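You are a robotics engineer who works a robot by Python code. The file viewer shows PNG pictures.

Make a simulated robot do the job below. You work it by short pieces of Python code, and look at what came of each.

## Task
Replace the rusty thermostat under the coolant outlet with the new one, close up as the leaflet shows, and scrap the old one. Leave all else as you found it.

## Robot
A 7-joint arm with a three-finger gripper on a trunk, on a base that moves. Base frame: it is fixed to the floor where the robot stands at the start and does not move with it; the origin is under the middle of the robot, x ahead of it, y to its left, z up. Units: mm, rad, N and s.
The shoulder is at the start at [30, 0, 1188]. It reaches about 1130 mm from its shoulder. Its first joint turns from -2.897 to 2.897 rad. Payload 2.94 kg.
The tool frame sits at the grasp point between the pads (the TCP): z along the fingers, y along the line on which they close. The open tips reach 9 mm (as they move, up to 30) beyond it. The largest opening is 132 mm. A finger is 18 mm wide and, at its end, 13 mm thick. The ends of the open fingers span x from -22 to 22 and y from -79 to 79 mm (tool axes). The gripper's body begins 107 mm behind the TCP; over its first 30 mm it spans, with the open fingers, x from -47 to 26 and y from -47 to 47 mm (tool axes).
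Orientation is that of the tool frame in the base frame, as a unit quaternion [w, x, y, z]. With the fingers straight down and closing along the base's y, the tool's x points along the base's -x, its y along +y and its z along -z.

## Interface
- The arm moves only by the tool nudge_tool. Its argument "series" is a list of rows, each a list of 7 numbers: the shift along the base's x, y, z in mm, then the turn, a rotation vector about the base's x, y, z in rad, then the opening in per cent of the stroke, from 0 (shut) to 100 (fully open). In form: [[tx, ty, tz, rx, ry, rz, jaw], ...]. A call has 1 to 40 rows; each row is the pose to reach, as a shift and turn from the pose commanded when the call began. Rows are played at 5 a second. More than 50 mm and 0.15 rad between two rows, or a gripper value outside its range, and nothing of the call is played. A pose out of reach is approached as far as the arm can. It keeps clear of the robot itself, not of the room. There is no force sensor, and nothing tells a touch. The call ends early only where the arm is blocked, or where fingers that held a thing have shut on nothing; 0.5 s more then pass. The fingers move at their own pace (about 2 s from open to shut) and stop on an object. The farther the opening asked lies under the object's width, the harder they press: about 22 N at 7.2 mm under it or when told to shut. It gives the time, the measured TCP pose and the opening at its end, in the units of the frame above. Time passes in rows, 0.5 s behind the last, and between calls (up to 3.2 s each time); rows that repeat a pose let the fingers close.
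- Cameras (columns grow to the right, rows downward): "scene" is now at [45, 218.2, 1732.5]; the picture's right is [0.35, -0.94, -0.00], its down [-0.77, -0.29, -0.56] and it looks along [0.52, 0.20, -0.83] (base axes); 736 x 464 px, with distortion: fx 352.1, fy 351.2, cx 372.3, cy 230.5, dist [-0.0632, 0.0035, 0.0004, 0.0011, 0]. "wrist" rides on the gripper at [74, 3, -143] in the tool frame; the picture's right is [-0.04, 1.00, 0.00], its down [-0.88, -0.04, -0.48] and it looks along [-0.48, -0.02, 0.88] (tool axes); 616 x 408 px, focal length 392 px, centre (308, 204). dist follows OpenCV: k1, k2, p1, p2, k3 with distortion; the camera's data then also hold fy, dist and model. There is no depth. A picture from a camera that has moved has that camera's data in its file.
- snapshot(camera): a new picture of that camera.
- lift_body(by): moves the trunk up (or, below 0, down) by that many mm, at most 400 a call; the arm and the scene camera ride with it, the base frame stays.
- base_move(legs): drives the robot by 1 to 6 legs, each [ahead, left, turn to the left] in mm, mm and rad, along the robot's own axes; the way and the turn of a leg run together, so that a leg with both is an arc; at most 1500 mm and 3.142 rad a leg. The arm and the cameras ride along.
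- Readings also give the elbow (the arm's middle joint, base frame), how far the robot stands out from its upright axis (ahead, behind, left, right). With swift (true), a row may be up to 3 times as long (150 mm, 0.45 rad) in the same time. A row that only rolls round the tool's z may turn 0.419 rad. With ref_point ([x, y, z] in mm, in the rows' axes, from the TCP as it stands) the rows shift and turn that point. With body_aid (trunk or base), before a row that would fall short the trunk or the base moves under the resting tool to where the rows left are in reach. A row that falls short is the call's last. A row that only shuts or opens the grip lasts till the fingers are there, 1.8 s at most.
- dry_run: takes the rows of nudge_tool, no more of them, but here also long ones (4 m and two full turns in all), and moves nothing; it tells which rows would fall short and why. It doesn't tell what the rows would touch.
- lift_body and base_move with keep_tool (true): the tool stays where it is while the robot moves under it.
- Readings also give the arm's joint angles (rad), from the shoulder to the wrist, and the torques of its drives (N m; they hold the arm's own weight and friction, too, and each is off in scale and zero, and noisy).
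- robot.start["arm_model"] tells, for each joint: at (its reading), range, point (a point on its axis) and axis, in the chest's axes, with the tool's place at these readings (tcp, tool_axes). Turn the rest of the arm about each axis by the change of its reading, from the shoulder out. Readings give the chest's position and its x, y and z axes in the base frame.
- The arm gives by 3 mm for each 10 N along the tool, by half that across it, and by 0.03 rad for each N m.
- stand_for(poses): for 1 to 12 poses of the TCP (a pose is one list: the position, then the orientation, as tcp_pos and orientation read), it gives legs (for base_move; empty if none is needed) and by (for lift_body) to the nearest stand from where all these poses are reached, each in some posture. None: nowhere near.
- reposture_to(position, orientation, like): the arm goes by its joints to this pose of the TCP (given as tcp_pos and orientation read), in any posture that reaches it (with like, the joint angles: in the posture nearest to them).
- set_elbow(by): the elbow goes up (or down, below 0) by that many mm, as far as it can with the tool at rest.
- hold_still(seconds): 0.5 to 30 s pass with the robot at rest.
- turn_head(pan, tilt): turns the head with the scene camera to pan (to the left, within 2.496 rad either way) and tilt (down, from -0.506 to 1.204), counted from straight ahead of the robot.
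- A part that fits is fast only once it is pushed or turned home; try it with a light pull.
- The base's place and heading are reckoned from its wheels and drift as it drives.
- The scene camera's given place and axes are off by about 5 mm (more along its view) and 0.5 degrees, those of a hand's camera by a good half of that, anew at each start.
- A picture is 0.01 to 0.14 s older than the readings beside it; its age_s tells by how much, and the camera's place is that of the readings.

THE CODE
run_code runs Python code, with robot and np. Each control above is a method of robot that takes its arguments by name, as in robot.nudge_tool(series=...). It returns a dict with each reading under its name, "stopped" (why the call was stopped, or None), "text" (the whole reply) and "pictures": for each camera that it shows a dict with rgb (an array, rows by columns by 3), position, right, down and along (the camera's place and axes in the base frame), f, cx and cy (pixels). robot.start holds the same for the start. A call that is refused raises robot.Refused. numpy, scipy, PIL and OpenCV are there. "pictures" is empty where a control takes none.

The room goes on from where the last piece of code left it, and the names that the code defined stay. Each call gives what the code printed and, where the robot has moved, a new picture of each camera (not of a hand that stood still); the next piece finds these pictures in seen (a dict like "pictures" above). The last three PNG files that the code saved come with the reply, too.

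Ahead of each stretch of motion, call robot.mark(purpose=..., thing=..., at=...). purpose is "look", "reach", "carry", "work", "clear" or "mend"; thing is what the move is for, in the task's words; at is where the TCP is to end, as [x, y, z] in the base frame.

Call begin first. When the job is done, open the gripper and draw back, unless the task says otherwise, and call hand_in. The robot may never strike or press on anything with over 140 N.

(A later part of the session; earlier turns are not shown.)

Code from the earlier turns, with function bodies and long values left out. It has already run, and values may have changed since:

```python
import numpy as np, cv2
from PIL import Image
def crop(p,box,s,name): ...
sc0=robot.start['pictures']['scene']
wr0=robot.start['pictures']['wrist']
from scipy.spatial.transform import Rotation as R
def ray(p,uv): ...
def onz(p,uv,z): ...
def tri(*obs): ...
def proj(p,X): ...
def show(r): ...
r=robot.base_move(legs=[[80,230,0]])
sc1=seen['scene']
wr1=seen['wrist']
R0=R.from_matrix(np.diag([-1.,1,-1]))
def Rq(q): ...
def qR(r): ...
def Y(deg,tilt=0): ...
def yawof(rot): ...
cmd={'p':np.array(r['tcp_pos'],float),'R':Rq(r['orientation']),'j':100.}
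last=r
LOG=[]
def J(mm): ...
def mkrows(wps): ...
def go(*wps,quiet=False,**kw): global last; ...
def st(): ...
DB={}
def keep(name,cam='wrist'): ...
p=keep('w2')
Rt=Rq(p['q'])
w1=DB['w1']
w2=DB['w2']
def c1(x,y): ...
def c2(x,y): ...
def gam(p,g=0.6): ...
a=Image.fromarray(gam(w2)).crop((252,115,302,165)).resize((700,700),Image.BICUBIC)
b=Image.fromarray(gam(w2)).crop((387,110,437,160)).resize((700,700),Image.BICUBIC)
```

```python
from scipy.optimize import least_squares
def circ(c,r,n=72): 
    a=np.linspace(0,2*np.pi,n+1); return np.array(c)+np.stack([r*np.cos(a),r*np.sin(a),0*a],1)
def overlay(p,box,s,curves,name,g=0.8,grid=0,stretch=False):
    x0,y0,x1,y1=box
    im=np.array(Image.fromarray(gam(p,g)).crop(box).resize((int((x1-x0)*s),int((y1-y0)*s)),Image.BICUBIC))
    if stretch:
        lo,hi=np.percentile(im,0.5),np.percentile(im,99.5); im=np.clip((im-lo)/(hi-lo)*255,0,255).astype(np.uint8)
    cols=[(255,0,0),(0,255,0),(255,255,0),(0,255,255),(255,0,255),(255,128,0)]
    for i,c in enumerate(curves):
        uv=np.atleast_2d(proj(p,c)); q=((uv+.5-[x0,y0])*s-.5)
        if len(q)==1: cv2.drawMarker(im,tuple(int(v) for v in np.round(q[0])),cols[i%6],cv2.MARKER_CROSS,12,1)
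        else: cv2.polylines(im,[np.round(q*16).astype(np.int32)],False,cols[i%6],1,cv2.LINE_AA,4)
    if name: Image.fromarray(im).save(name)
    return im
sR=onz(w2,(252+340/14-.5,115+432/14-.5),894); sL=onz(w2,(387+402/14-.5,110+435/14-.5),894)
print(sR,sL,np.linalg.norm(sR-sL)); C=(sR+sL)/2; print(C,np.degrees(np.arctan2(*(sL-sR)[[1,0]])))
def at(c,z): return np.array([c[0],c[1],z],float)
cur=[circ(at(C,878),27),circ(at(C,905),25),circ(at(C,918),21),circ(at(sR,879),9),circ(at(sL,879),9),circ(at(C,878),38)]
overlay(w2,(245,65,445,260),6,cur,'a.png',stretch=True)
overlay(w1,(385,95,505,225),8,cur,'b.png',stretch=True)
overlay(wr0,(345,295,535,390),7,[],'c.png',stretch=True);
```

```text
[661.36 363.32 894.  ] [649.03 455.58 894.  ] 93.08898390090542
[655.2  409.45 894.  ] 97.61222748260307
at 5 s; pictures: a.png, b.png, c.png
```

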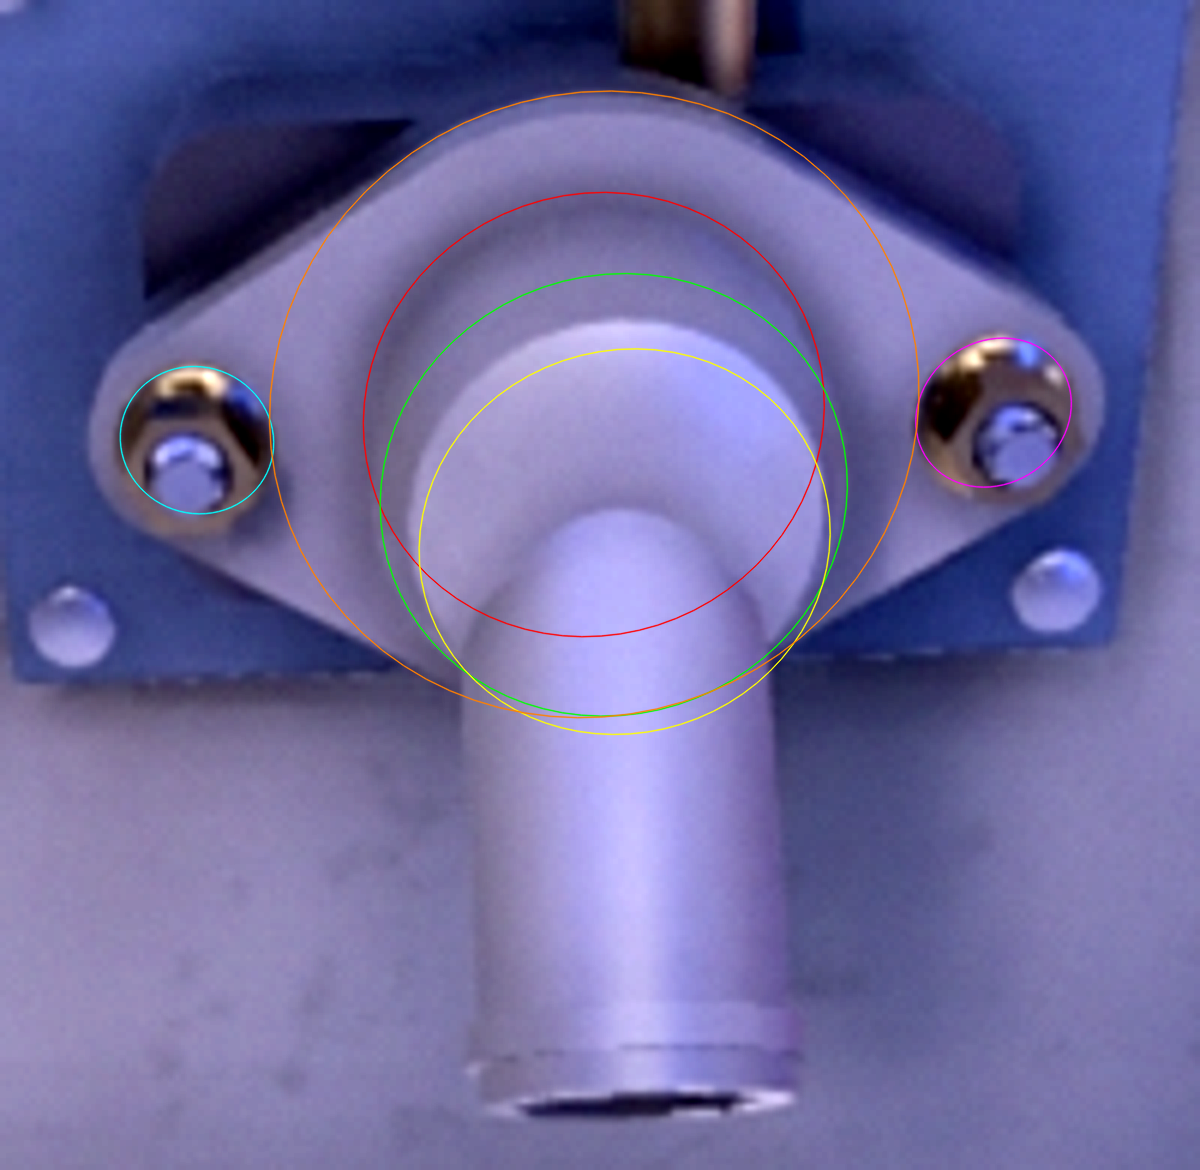

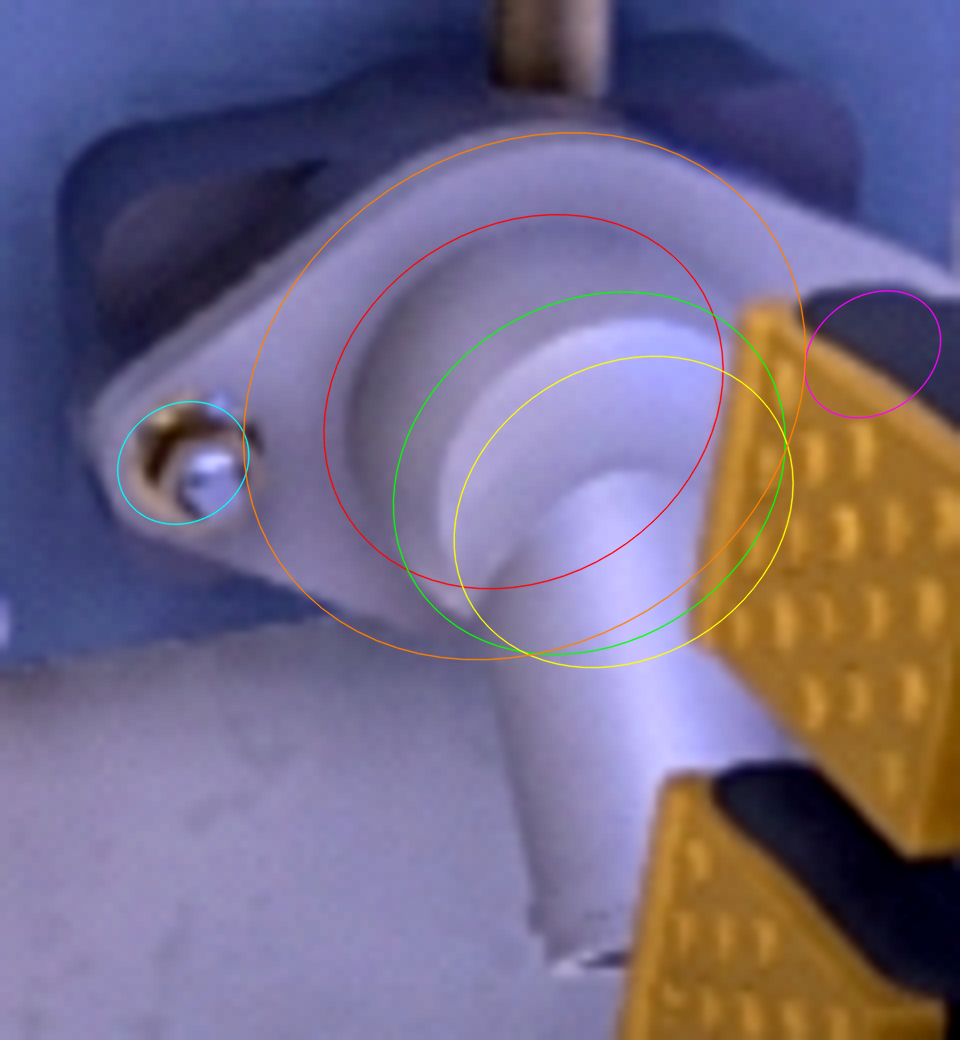

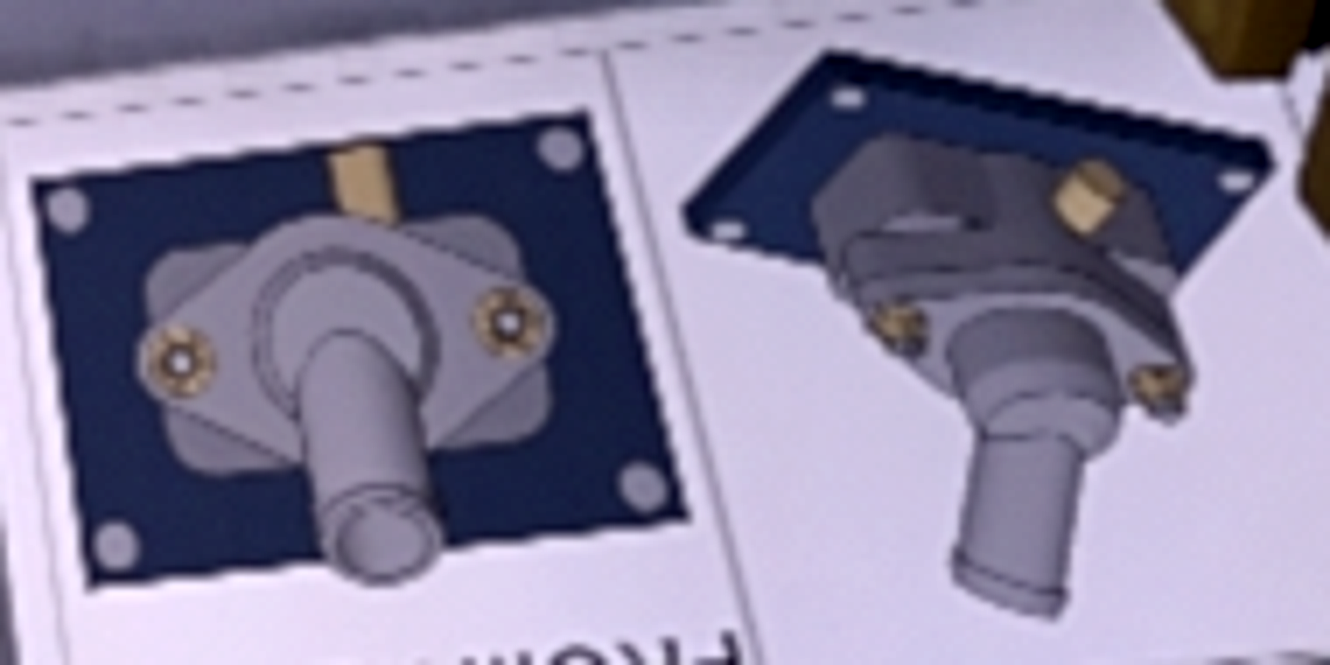

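```python
robot.mark(purpose='reach',thing='left nut of the coolant outlet',at=[649,456,915])
go(dict(p=[647,457,965],R=Y(-52),j=J(20),n=8))
w3=keep('w3'); s3=keep('s3','scene')
crop(w3,(158,0,458,300),4,'a.png')
crop(s3,(400,170,520,300),8,'b.png')
```

```text
t 7.5 tcp [646.7, 456.7, 965.1] err [-0.3 -0.3  0.1] ypr [-51.7   -0.1   -0.21] w 19.4 
   q [-0.391, 0.377, 0.436, 1.606, -0.003, 0.721, 1.302] tau [2.18, -32.15, -22.0, -8.6, -0.26, -0.18, 0.16]
at 8 s; pictures: scene, wrist, a.png, b.png
```

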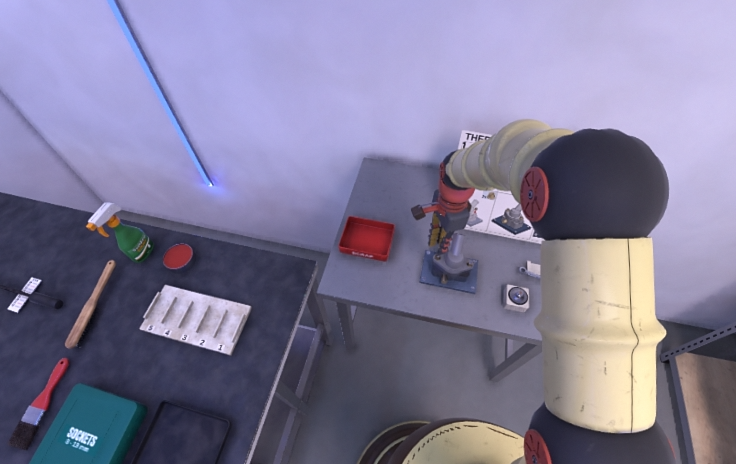

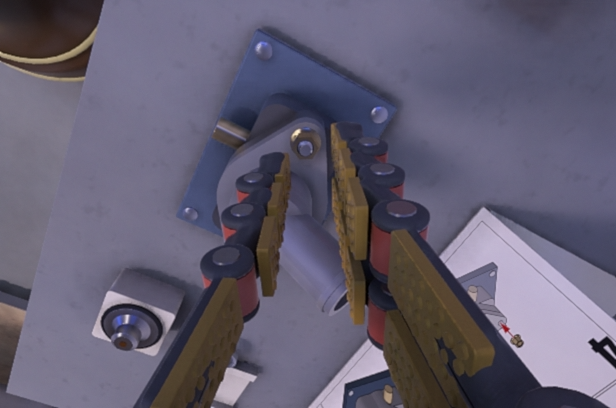

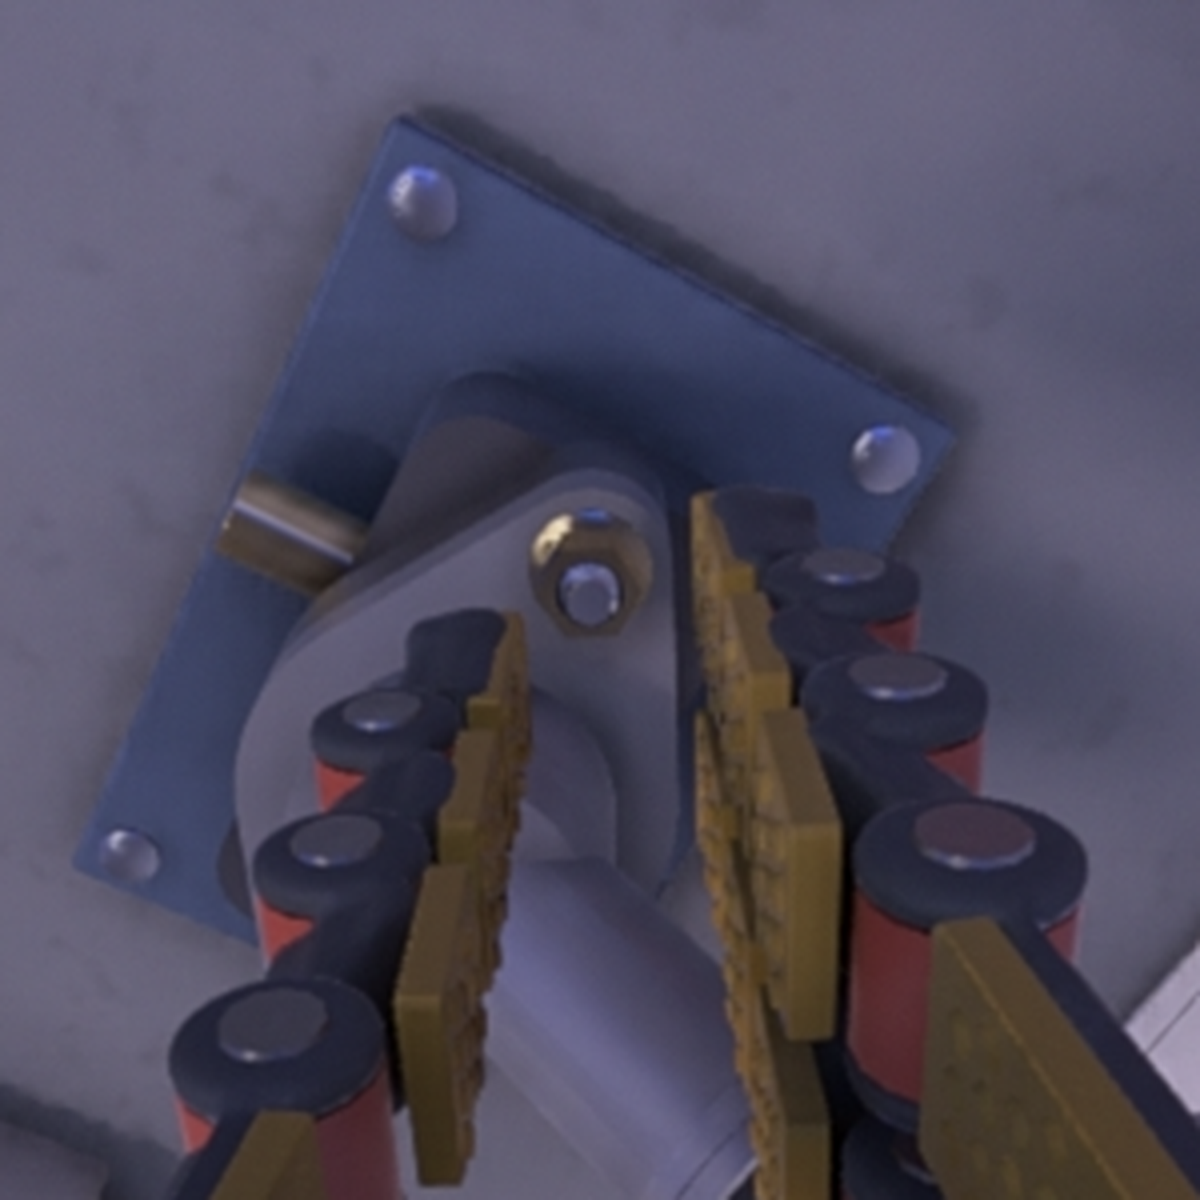

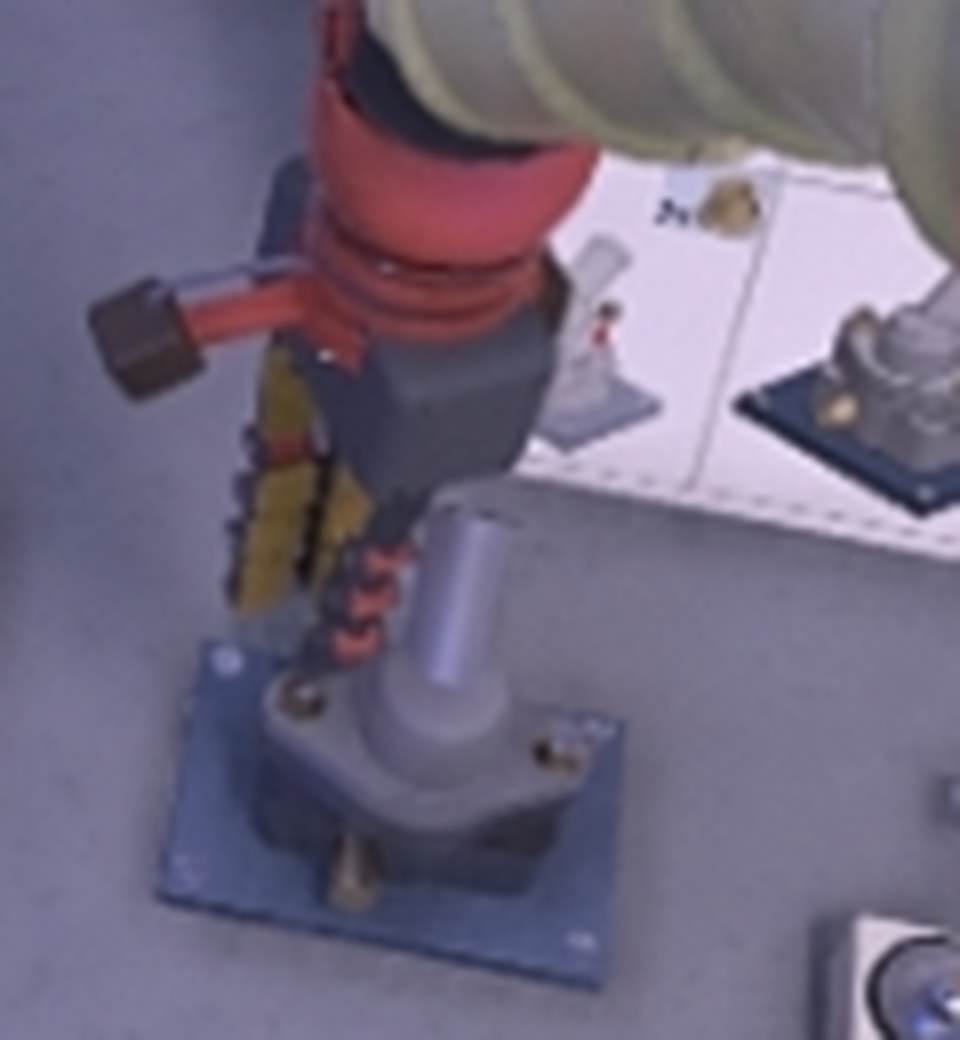

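```python
def c3(x,y): return (158+x/4-.5,y/4-.5)
for k in ['w1','w2','w3']:
    p=DB[k];Rt=Rq(p['q']); print(Rt.inv().apply(p['position']-p['tcp']),(Rt.inv().apply([p['right'],p['down'],p['along']])*100).ravel())
Mc=np.array([[-4.33,99.91,-0.05],[-87.87,-3.82,-47.58],[-47.54,-2.02,87.955]])/100
U,_,Vt=np.linalg.svd(Mc);Mc=U@Vt
TC=dict(position=np.array([73.6,2.8,-142.8]),right=Mc[0],down=Mc[1],along=Mc[2],f=391.6,cx=308.,cy=204.)
def onax(p,uv,ax,val):
    o,d=ray(p,uv); return o+d*(val-o[ax])/d[ax]
for n,uv,x in [('f1 tip',(692,495),22),('f1 tip out',(815,505),21),('f1 tip b',(697,660),4),('f2 tip',(697,712),-4),('f2 tipb',(697,870),-22),('th tip',(524,615),9),('th tipb',(528,770),-9),('th out',(408,630),8),('k1',(312,735),8),('k2',(253,865),8),('k3',(168,1060),8),('th pad1 top',(497,702),9),('th pad3 top',(445,995),9),('f pad3 top',(790,825),22),('f pad3 topb',(790,1038),4),('f pad1 top',(722,568),22),('fk1',(920,590),21),('fk2',(988,705),21)]:
    print(n,onax(TC,c3(*uv),0,x))
print('studL',tri((w2,(387+402/14-.5,110+435/14-.5)),(w3,c3(590,600))))
print('boltFL',tri((w2,c2(933,124)),(w3,c3(423,203))))
print('boltBL',tri((w2,c2(884,573)),(w3,c3(885,458))))
print('boltFR',tri((w2,c2(180,155)),(w3,c3(130,856))))
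print('cornFL',tri((w2,c2(985,67)),(w3,c3(394,122))))
print('cornBL',tri((w2,c2(922,611)),(w3,c3(955,440))))
print('cornFR',tri((w2,c2(126,104)),(w3,c3(73,865))))
overlay(w3,(255,115,375,235),10,[],'a.png',stretch=True);
```

```text
[  74.07    1.96 -141.76] [ -4.3   99.91   0.03 -87.86  -3.76 -47.6  -47.55  -2.08  87.95]
[  73.      2.71 -143.75] [ -4.34  99.91  -0.13 -87.87  -3.88 -47.57 -47.53  -1.95  87.96]
[  73.22    2.47 -140.84] [ -4.39  99.91   0.04 -87.88  -3.84 -47.56 -47.51  -2.13  87.96]
f1 tip [22.   10.65 27.24]
f1 tip out [21.   24.02 24.9 ]
f1 tip b [ 4.   10.71 22.99]
f2 tip [-4.   10.77 26.23]
f2 tipb [-22.    10.18  20.  ]
th tip [ 9.   -8.88 26.4 ]
th tipb [-9.   -9.45 22.64]
th out [  8.   -22.27  25.75]
k1 [  8.   -28.86  -1.75]
k2 [  8.   -29.72 -27.45]
k3 [  8.   -30.36 -54.54]
th pad1 top [  9.   -10.57   2.25]
th pad3 top [  9.   -11.32 -49.26]
f pad3 top [ 22.    13.4  -49.36]
f pad3 topb [  4.    13.67 -49.15]
f pad1 top [22.   12.32  2.86]
fk1 [21.   30.59 -2.73]
fk2 [ 21.    31.27 -29.08]
studL (array([646.22, 452.85, 902.64]), [0.08, 0.08])
boltFL (array([598.42, 471.41, 835.1 ]), [0.33, 0.33])
boltBL (array([686.84, 483.33, 834.62]), [0.11, 0.11])
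boltFR (array([617.37, 332.79, 833.19]), [0.1, 0.1])
cornFL (array([588.08, 478.75, 834.07]), [0.37, 0.37])
cornBL (array([694.16, 492.98, 835.94]), [0.14, 0.14])
cornFR (array([609.39, 322.31, 830.69]), [0.21, 0.21])
at 8 s; pictures: a.png
```

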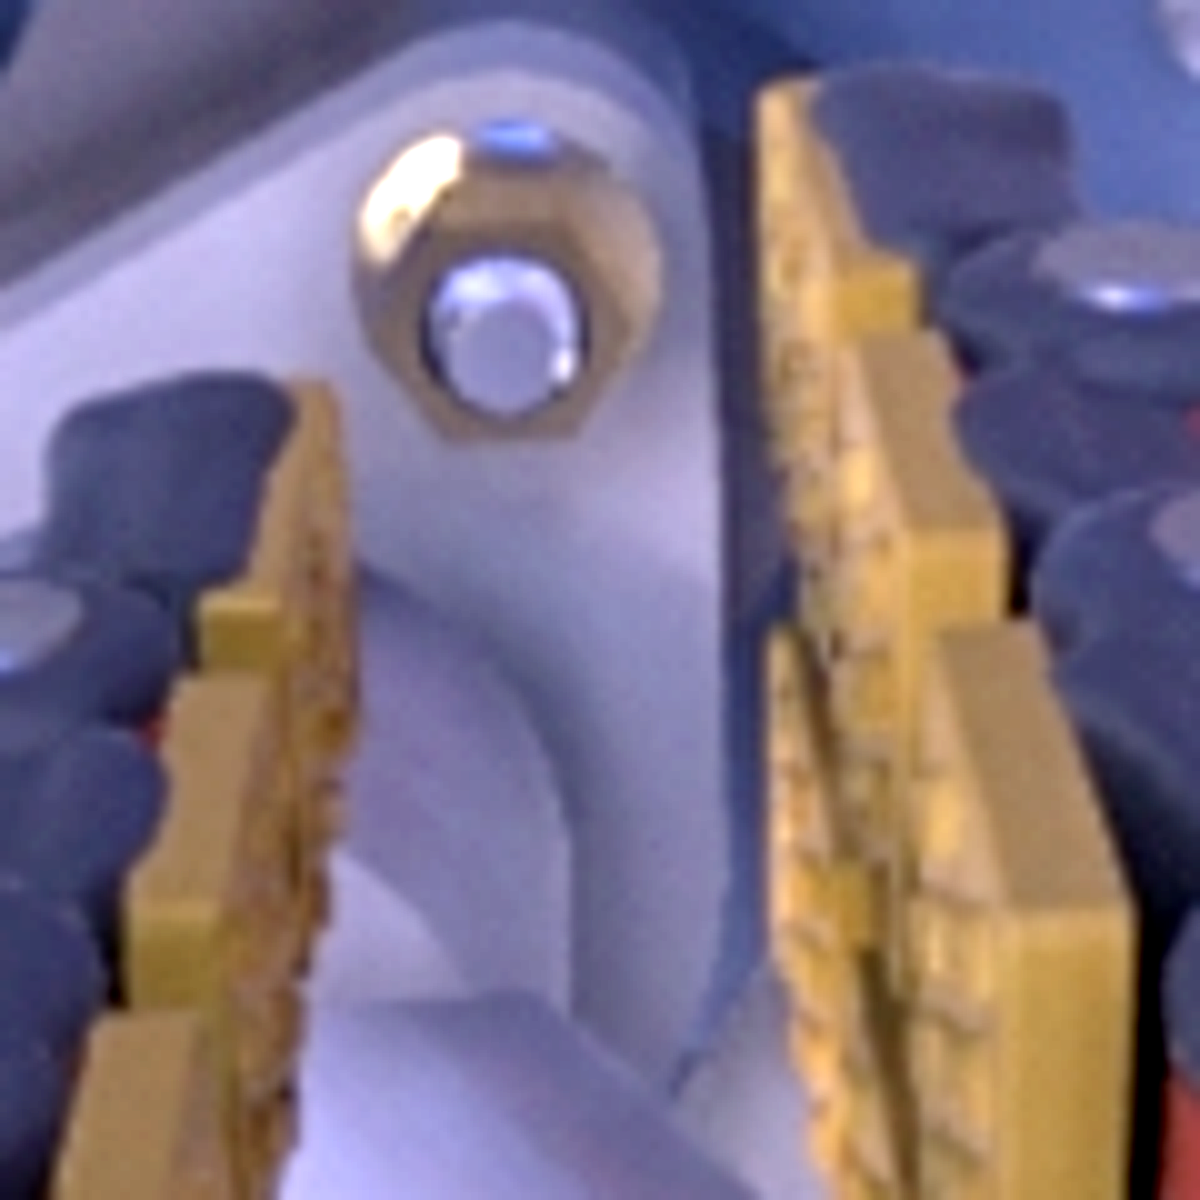

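```python
t0=np.array([73.6,2.8,-142.8])
def toolpose(p):
    Rc=np.array([p['right'],p['down'],p['along']]);U,_,Vt=np.linalg.svd(Rc);Rc=U@Vt
    Rt=Rc.T@Mc
    return np.array(p['position'])-Rt@t0,R.from_matrix(Rt)
for k in ['w1','w2','w3']:
    a,b=toolpose(DB[k]); print(k,a,yawof(b),'read',DB[k]['tcp'],'cmd',DB[k]['cmd']['p'],yawof(DB[k]['cmd']['R']))
def tiles(items,name,half=12,s=14,cols=4,g=0.8):
    ims=[]
    for p,uv,lab in items:
        u,v=int(round(uv[0])),int(round(uv[1]))
        im=np.array(Image.fromarray(gam(p,g)).crop((u-half,v-half,u+half+1,v+half+1)).resize(((2*half+1)*s,)*2,Image.BICUBIC)).astype(float)
        lo,hi=np.percentile(im,0.3),np.percentile(im,99.7); im=np.ascontiguousarray(np.clip((im-lo)/(hi-lo+1e-6)*255,0,255).astype(np.uint8))
        q=((np.array(uv)-[u-half,v-half]+.5)*s).astype(int)
        cv2.drawMarker(im,(int(q[0]),int(q[1])),(0,255,0),cv2.MARKER_CROSS,14,1)
        cv2.putText(im,lab,(3,16),0,0.55,(255,255,0),1)
        ims.append(im)
    while len(ims)%cols: ims.append(ims[0]*0)
    Image.fromarray(np.vstack([np.hstack(ims[i:i+cols]) for i in range(0,len(ims),cols)])).save(name)
OBS={}
def add(v,n,uv): OBS[(v,n)]=np.array(uv,float)
for n,a in dict(boltFR=(116,254),boltFL=(864,124),boltBR=(158,678),cornFR=(58,210),cornFL=(915,66),cornBR=(112,716),studR=(340,578)).items(): add('w1',n,c1(*a))
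for n,a in dict(boltFR=(180,155),boltFL=(933,124),boltBR=(228,597),boltBL=(884,573),cornFR=(126,104),cornFL=(985,67),cornBR=(191,634),cornBL=(922,611)).items(): add('w2',n,c2(*a))
add('w2','studR',(252+340/14-.5,115+432/14-.5));add('w2','studL',(387+402/14-.5,110+435/14-.5))
for n,a in dict(boltFR=(130,856),boltFL=(423,203),boltBL=(885,458),cornFR=(73,865),cornFL=(394,122),cornBL=(955,440)).items(): add('w3',n,c3(*a))
add('w3','studL',(255+50.4-.5,115+35.4-.5))
add('w1','th',(268.5,125.5));add('w2','th',(52.5,66.5));add('w3','th',(122.5,343))
add('w1','leafL',(470,235.5));add('w2','leafL',(382,270.5));add('w3','leafL',(483,206))
it=[(DB[v],uv,v+n) for (v,n),uv in OBS.items()]
tiles(it[:16],'a.png',s=12);tiles(it[16:],'b.png',s=12)
FO=[((153,177),(9,-65.85,9)),((160,210),(-9,-65.85,9)),((478,132),(22,65.85,9)),((471.5,174),(4,65.85,9)),((468.5,191),(-4,65.85,9)),((463,227),(-22,65.85,9))]
tiles([(w2,a,str(b)) for a,b in FO]+[(w3,c3(692,495),'f1'),(w3,c3(524,615),'th'),(w3,c3(697,712),'f2')],'c.png',s=12)
```

```text
w1 [ 575.45  257.36 1144.97] [ 0.36  0.11 -0.16] read [ 575.9  258.3 1146. ] cmd [ 575.9  258.3 1146. ] [ 0.34  0.11 -0.11]
w2 [ 642.87  383.61 1000.84] [ 8.02  0.13 -0.06] read [642.3 383.5 999.9] cmd [ 640.  385. 1000.] [8. 0. 0.]
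w3 [646.52 456.12 963.12] [-51.73  -0.09  -0.25] read [646.7 456.7 965.1] cmd [647. 457. 965.] [-52.   0.   0.]
at 8 s; pictures: a.png, b.png, c.png
```

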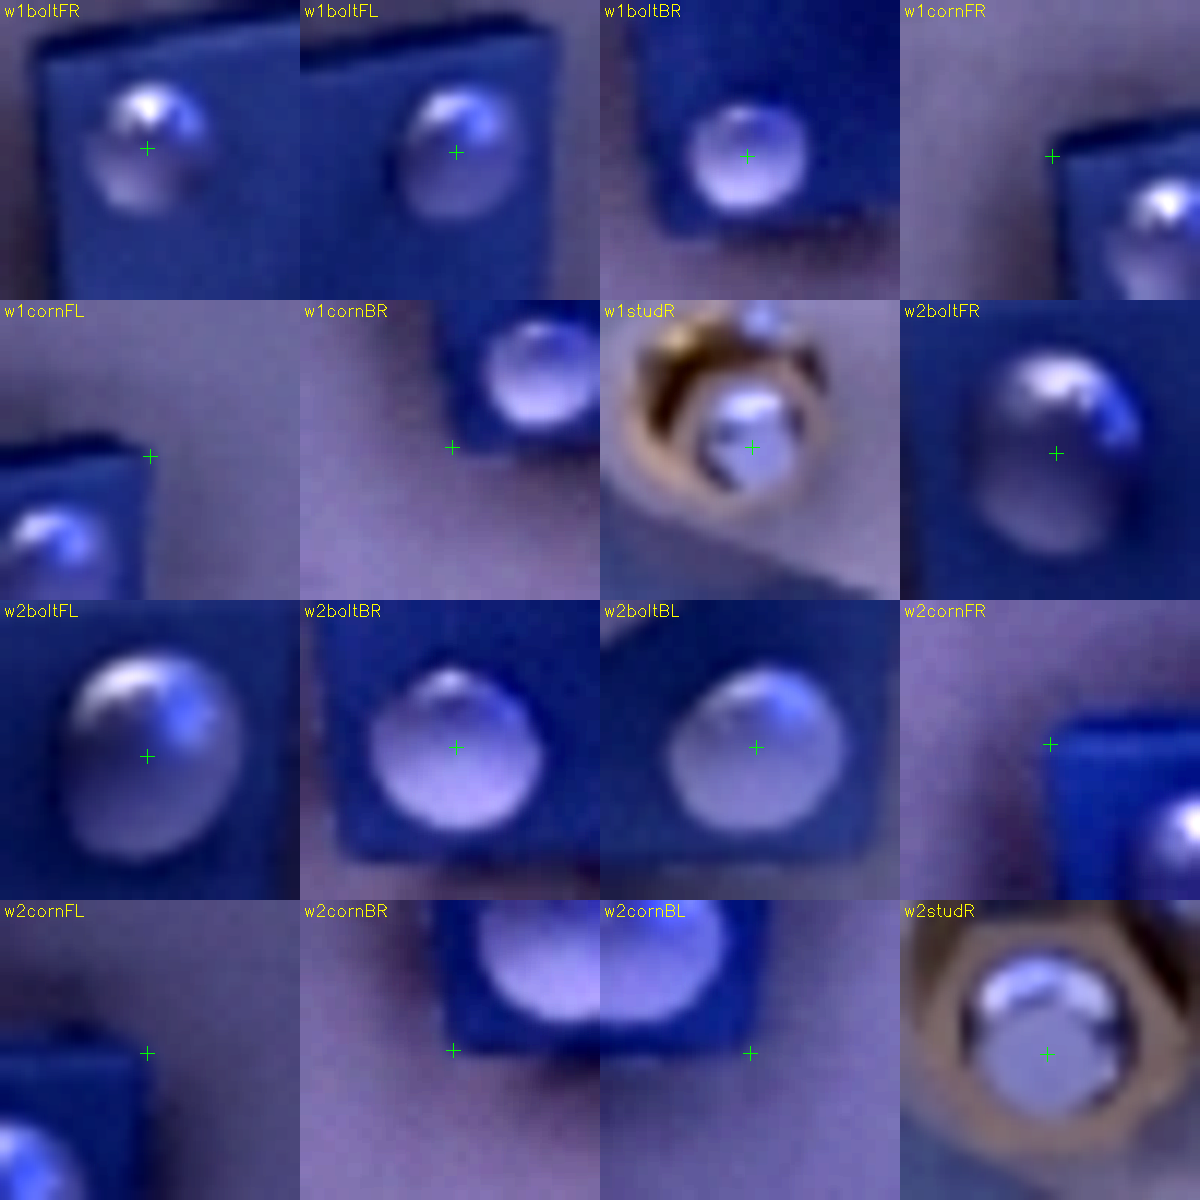

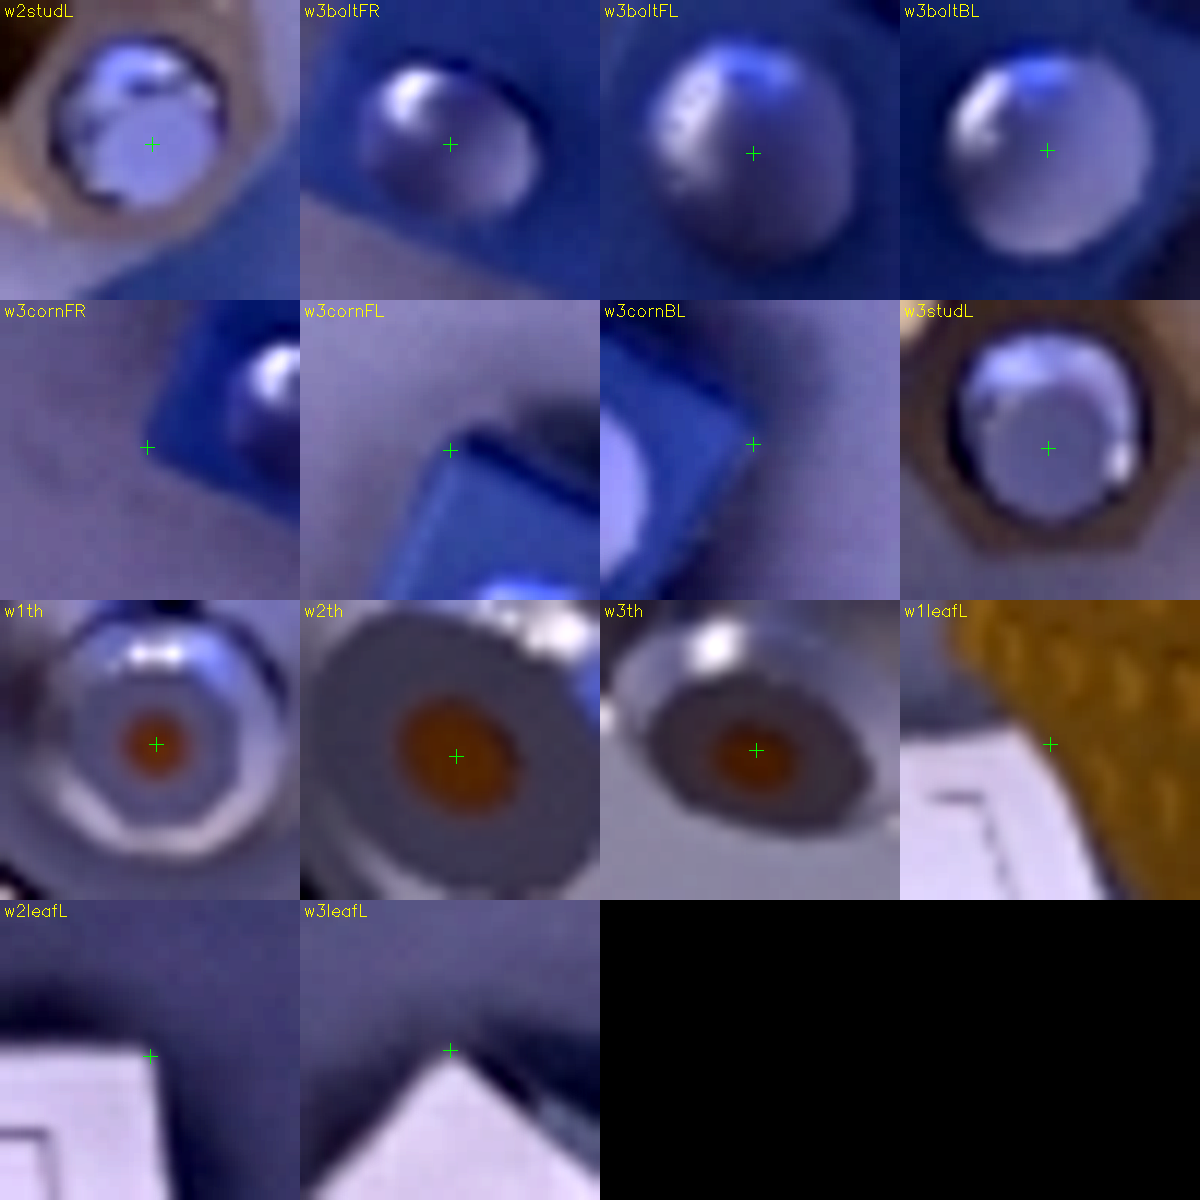

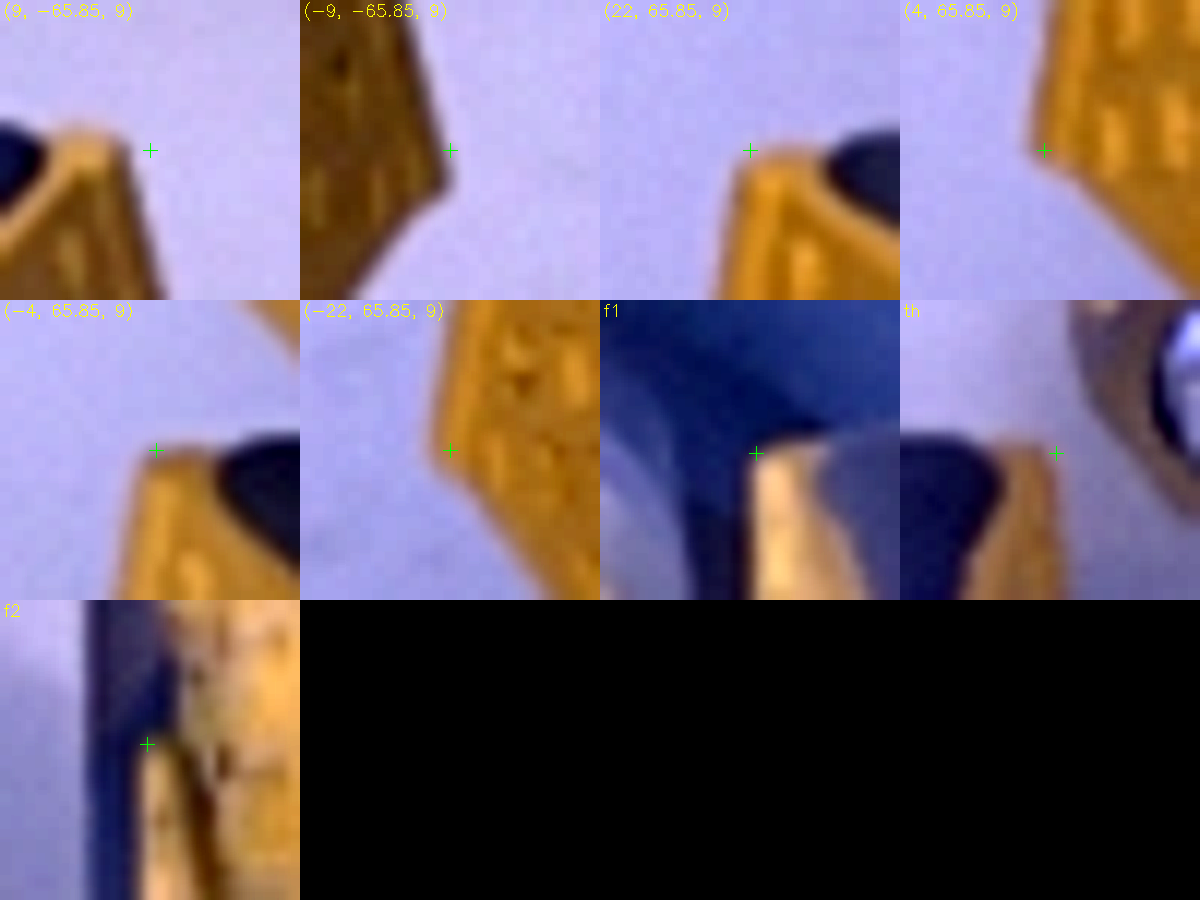

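```python
OBS.pop(('w1','leafL'));add('w2','leafL',(382,269.8));add('w3','leafL',(483,206.2));add('w3','th',(122.3,343.8));add('w1','th',(268.5,125.7));add('w2','th',(52.7,66.5))
OBS[('w1','studR')]+=[0.5,0.6];OBS[('w2','studL')]+=[0.3,0.6];OBS[('w2','studR')]+=[0.1,0.5];OBS[('w3','studL')]+=[-0.2,0.3];OBS[('w1','boltFL')]+=[0.5,0];OBS[('w1','cornBR')]+=[0.4,0.9];OBS[('w2','cornBR')]+=[0,0.4];OBS[('w3','cornBL')]+=[0.3,-0.9]
# finger corners: (uv, (cx_mult, half_mult), y, zkey)
FO=[((150.8,175.9),(0,1),-65.85,0),((160.4,213.4),(0,-1),-65.85,0),((477,132.8),(1,1),65.85,0),((470,174.6),(1,-1),65.85,0),((467.2,191.6),(-1,1),65.85,0),((461.1,228.2),(-1,-1),65.85,0),
    ((330.1,122.6),(1,1),9.7,1),((288,152.4),(0,1),-9.7,1),((331.3,176.6),(-1,1),9.7,1)]
def prior(p):
    a,b=toolpose(p); rq=Rq(p['q'])
    return (a+p['tcp'])/2, R.from_rotvec((rq*b.inv()).as_rotvec()*0.2)*b
def mkcam(pos,Rt,he,rgb=None):
    M=R.from_rotvec(he[3:6]).apply(Mc); ax=Rt.apply(M)
    return dict(position=pos+Rt.apply(t0+he[:3]),right=ax[0],down=ax[1],along=ax[2],f=391.6*(1+he[6]),cx=308.+he[7],cy=204.+he[8],rgb=rgb,tcp=pos,R=Rt)
GROUPS=[['cornFR','cornFL','cornBR','cornBL'],['boltFR','boltFL','boltBR','boltBL'],['studR','studL']]
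def BA(fs=0.003,verbose=True,usef=True):
    global HE,PT,CAM,TC,FP
    views=sorted({v for v,n in OBS}); names=sorted({n for v,n in OBS if sum(1 for a,b in OBS if b==n)>1})
    pri={v:prior(DB[v]) for v in views}
    X0=[tri(*[(DB[v],uv) for (v,m),uv in OBS.items() if m==n])[0] for n in names]
    x0=np.concatenate([np.zeros(9),[13.2,8.8,9,29],np.zeros(6*len(views)),np.ravel(X0)])
    byv={v:([names.index(n) for (a,n) in OBS if a==v and n in names],np.array([uv for (a,n),uv in OBS.items() if a==v and n in names])) for v in views}
    def unpack(x):
        he=x[:9];fp=x[9:13];dv=x[13:13+6*len(views)].reshape(-1,6);X=x[13+6*len(views):].reshape(-1,3)
        cams={v:mkcam(pri[v][0]+d[:3],R.from_rotvec(d[3:])*pri[v][1],he,DB[v]['rgb']) for v,d in zip(views,dv)}
        return he,fp,dv,X,cams
    def res(x):
        he,fp,dv,X,cams=unpack(x);r=[]
        for v in views: r.append(((np.atleast_2d(proj(cams[v],X[byv[v][0]]))-byv[v][1])/0.45).ravel())
        r.append(he/[2.5,2.5,2.5,.005,.005,.005,fs,.5,.5]);r.append((fp-[13.2,8.8,8.5,29])/[.4,.4,.8,1.0])
        r.append((dv/[.6,.6,.6,.0015,.0015,.0015]).ravel())
        tc=mkcam(np.zeros(3),R.identity(),he)
        if usef:
            for uv,(a,b),y,zk in FO: r.append((proj(tc,[a*fp[0]+b*fp[1],y,fp[2+zk]])-uv)/[1.5 if zk==0 else .7,.7])
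        for g in GROUPS:
            z=X[[names.index(n) for n in g],2];r.append((z-z.mean())/0.15)
        return np.concatenate(r)
    s=least_squares(res,x0,x_scale='jac',loss='soft_l1',f_scale=2)
    he,fp,dv,X,cams=unpack(s.x);HE=he;PT=dict(zip(names,X));CAM=cams;TC=mkcam(np.zeros(3),R.identity(),he);FP=fp
    sd=np.sqrt(np.diag(np.linalg.inv(s.jac.T@s.jac)))
    if verbose:
        print('cost',s.cost,len(s.fun),'he',he[:3],np.degrees(he[3:6]),he[6]*100,he[7:],'sd',sd[:3],'fp',fp)
        for v,d in zip(views,dv): print(v,cams[v]['tcp'],d[:3],np.degrees(d[3:]),'rms',np.sqrt(np.mean((np.atleast_2d(proj(cams[v],X[byv[v][0]]))-byv[v][1])**2)).round(2))
        for n,x,e in zip(names,X,sd[13+6*len(views):].reshape(-1,3)): print(n,x,e)
        print([ (proj(TC,[a*fp[0]+b*fp[1],y,fp[2+zk]])-uv).round(1).tolist() for uv,(a,b),y,zk in FO])
BA(usef=False);BA(fs=0.02);BA()
```

```text
cost 5.0586096145665 99 he [ 2.42 -0.13 -0.01] [ 0.18 -0.14  0.06] -0.017897281221758383 [ 0.01 -0.08] sd [1.47 1.2  2.5 ] fp [13.2  8.8  8.5 29. ]
w1 [ 575.82  257.9  1145.47] [ 0.15  0.07 -0.01] [ 0.01 -0.01 -0.02] rms 0.22
w2 [ 642.42  383.36 1000.43] [-0.17 -0.19  0.06] [-0.01 -0.01  0.  ] rms 0.15
w3 [646.63 456.53 964.07] [ 0.02  0.12 -0.05] [-0.01  0.01  0.01] rms 0.15
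boltBL [686.94 483.5  829.62] [1.02 1.07 3.2 ]
boltBR [706.12 342.9  829.64] [1.08 0.99 3.2 ]
boltFL [596.76 471.38 829.63] [1.22 1.14 3.2 ]
boltFR [615.87 330.55 829.65] [1.21 1.06 3.19]
cornBL [695.28 493.96 828.03] [1.02 1.1  3.21]
cornBR [716.88 334.71 828.02] [1.1  1.   3.21]
cornFL [586.29 478.91 828.04] [1.26 1.19 3.21]
cornFR [607.68 320.06 828.  ] [1.26 1.11 3.21]
leafL [810.49 474.25 821.04] [1.55 1.09 3.64]
studL [645.43 452.49 899.66] [1.02 0.98 2.99]
studR [657.47 362.22 899.66] [1.05 0.91 2.99]
th [626.75 210.21 872.26] [1.42 1.31 3.06]
[[4.2, 2.7], [3.7, 1.0], [-4.9, 3.1], [-4.4, 1.3], [-4.6, 2.8], [-4.1, 0.6], [-0.3, 3.7], [0.9, 3.1], [-0.5, 2.8]]
cost 8.515475048078857 117 he [ 0.06 -0.23  2.52] [ 0.2  -0.1   0.01] 0.39742097566292534 [-0.08 -0.05] sd [0.81 0.52 1.28] fp [13.01  8.99  8.24 29.04]
w1 [ 575.8   258.17 1145.38] [ 0.13  0.35 -0.11] [ 0.03 -0.01 -0.01] rms 0.25
w2 [ 642.11  382.67 1000.39] [-0.48 -0.88  0.02] [-0.03  0.    0.  ] rms 0.15
w3 [646.94 456.81 964.2 ] [0.33 0.4  0.08] [-0.01  0.    0.01] rms 0.16
boltBL [688.04 481.94 828.82] [0.8  0.75 1.61]
boltBR [707.27 342.73 828.84] [0.9  0.82 1.61]
boltFL [598.72 469.91 828.84] [0.79 0.7  1.61]
boltFR [617.83 330.4  828.84] [0.86 0.78 1.6 ]
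cornBL [696.29 492.3  827.25] [0.83 0.79 1.64]
cornBR [717.93 334.62 827.23] [0.93 0.86 1.64]
cornFL [588.34 477.37 827.26] [0.81 0.72 1.63]
cornFR [609.73 320.01 827.21] [0.9  0.84 1.63]
leafL [810.33 472.86 820.24] [1.56 0.85 2.35]
studL [646.92 451.27 898.41] [0.66 0.59 1.4 ]
studR [659.   361.86 898.4 ] [0.73 0.6  1.41]
th [628.83 210.79 870.59] [0.9  1.13 1.57]
[[-0.0, -0.0], [0.0, 0.1], [-0.5, -0.2], [-0.5, 0.0], [-0.6, 0.4], [-0.5, -0.1], [0.2, 0.2], [0.3, -0.1], [-0.1, -0.0]]
cost 8.6322293884581 117 he [-0.22 -0.14  2.94] [ 0.23 -0.09  0.02] 0.054320886167411896 [-0.09 -0.06] sd [0.56 0.49 0.96] fp [13.    8.99  8.2  29.05]
w1 [ 575.85  258.13 1145.35] [ 0.18  0.3  -0.13] [ 0.02 -0.02 -0.01] rms 0.25
w2 [ 642.08  382.72 1000.44] [-0.51 -0.84  0.07] [-0.03  0.01  0.  ] rms 0.15
w3 [646.91 456.83 964.17] [0.3  0.42 0.06] [-0.    0.    0.02] rms 0.16
boltBL [687.94 482.07 828.83] [0.78 0.71 1.61]
boltBR [707.18 342.6  828.85] [0.87 0.78 1.61]
boltFL [598.52 470.02 828.85] [0.68 0.66 1.6 ]
boltFR [617.6  330.29 828.85] [0.72 0.75 1.6 ]
cornBL [696.2  492.44 827.26] [0.8  0.73 1.63]
cornBR [717.85 334.47 827.25] [0.91 0.8  1.63]
cornFL [588.12 477.48 827.28] [0.69 0.68 1.63]
cornFR [609.47 319.88 827.22] [0.74 0.8  1.63]
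leafL [810.49 472.98 820.14] [1.53 0.81 2.34]
studL [646.83 451.34 898.49] [0.62 0.57 1.39]
studR [658.9  361.83 898.48] [0.7 0.6 1.4]
th [628.61 210.55 870.75] [0.77 1.01 1.54]
[[0.0, -0.0], [0.1, 0.1], [-0.5, -0.2], [-0.5, 0.0], [-0.6, 0.4], [-0.6, -0.1], [0.2, 0.2], [0.4, -0.1], [-0.1, -0.0]]
at 8 s; pictures: none, as the robot has not moved
```

```python
sL=PT['studL'];sR=PT['studR'];C=(sL+sR)/2
def hexa(c,z,ang,af=13):
    a=np.radians(ang+np.arange(7)*60); return np.stack([c[0]+af/np.sqrt(3)*np.cos(a),c[1]+af/np.sqrt(3)*np.sin(a),0*a+z],1)
zf=883;zn=895
cur=[circ(at(C,zf),25),circ(at(C,916),21.5),circ(at(C,zf),35.5),circ(at(sR,zf),12),circ(at(sL,zf),12),hexa(sL,zn,97.7),hexa(sR,zn,97.7),circ(at(sL,zf+1),9),circ(at(sR,zf+1),9)]
overlay(CAM['w2'],(250,70,440,185),7,cur,'a.png',stretch=True)
overlay(CAM['w1'],(385,95,505,185),9,cur,'b.png',stretch=True)
overlay(CAM['w3'],(210,110,345,240),9,cur,'c.png',stretch=True);
for n,uv,x in [('f1 tip out',(815,505),21),('th out',(408,630),8),('k1',(312,735),8),('k1c',(383,710),10),('k2',(253,865),8),('k3',(168,1060),8),('th pad1 top',(497,702),9),('th pad3 top',(445,995),9),('f pad3 top',(790,825),22),('f pad3 topb',(790,1038),4),('f pad1 top',(722,568),22),('fk1',(920,590),21),('fk2',(988,705),21)]:
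    print(n,onax(TC,c3(*uv),0,x))
```

```text
f1 tip out [21.   23.01 26.13]
th out [  8.   -22.85  27.17]
k1 [  8.   -29.32  -0.02]
k1c [ 10.   -22.17   0.88]
k2 [  8.   -30.09 -25.45]
k3 [  8.   -30.66 -52.31]
th pad1 top [  9.   -11.17   3.98]
th pad3 top [  9.   -11.74 -47.02]
f pad3 top [ 22.    12.81 -47.16]
f pad3 topb [  4.    13.09 -46.79]
f pad1 top [22.   11.53  4.38]
fk1 [21.   29.64 -1.06]
fk2 [ 21.    30.44 -27.05]
at 8 s; pictures: a.png, b.png, c.png
```

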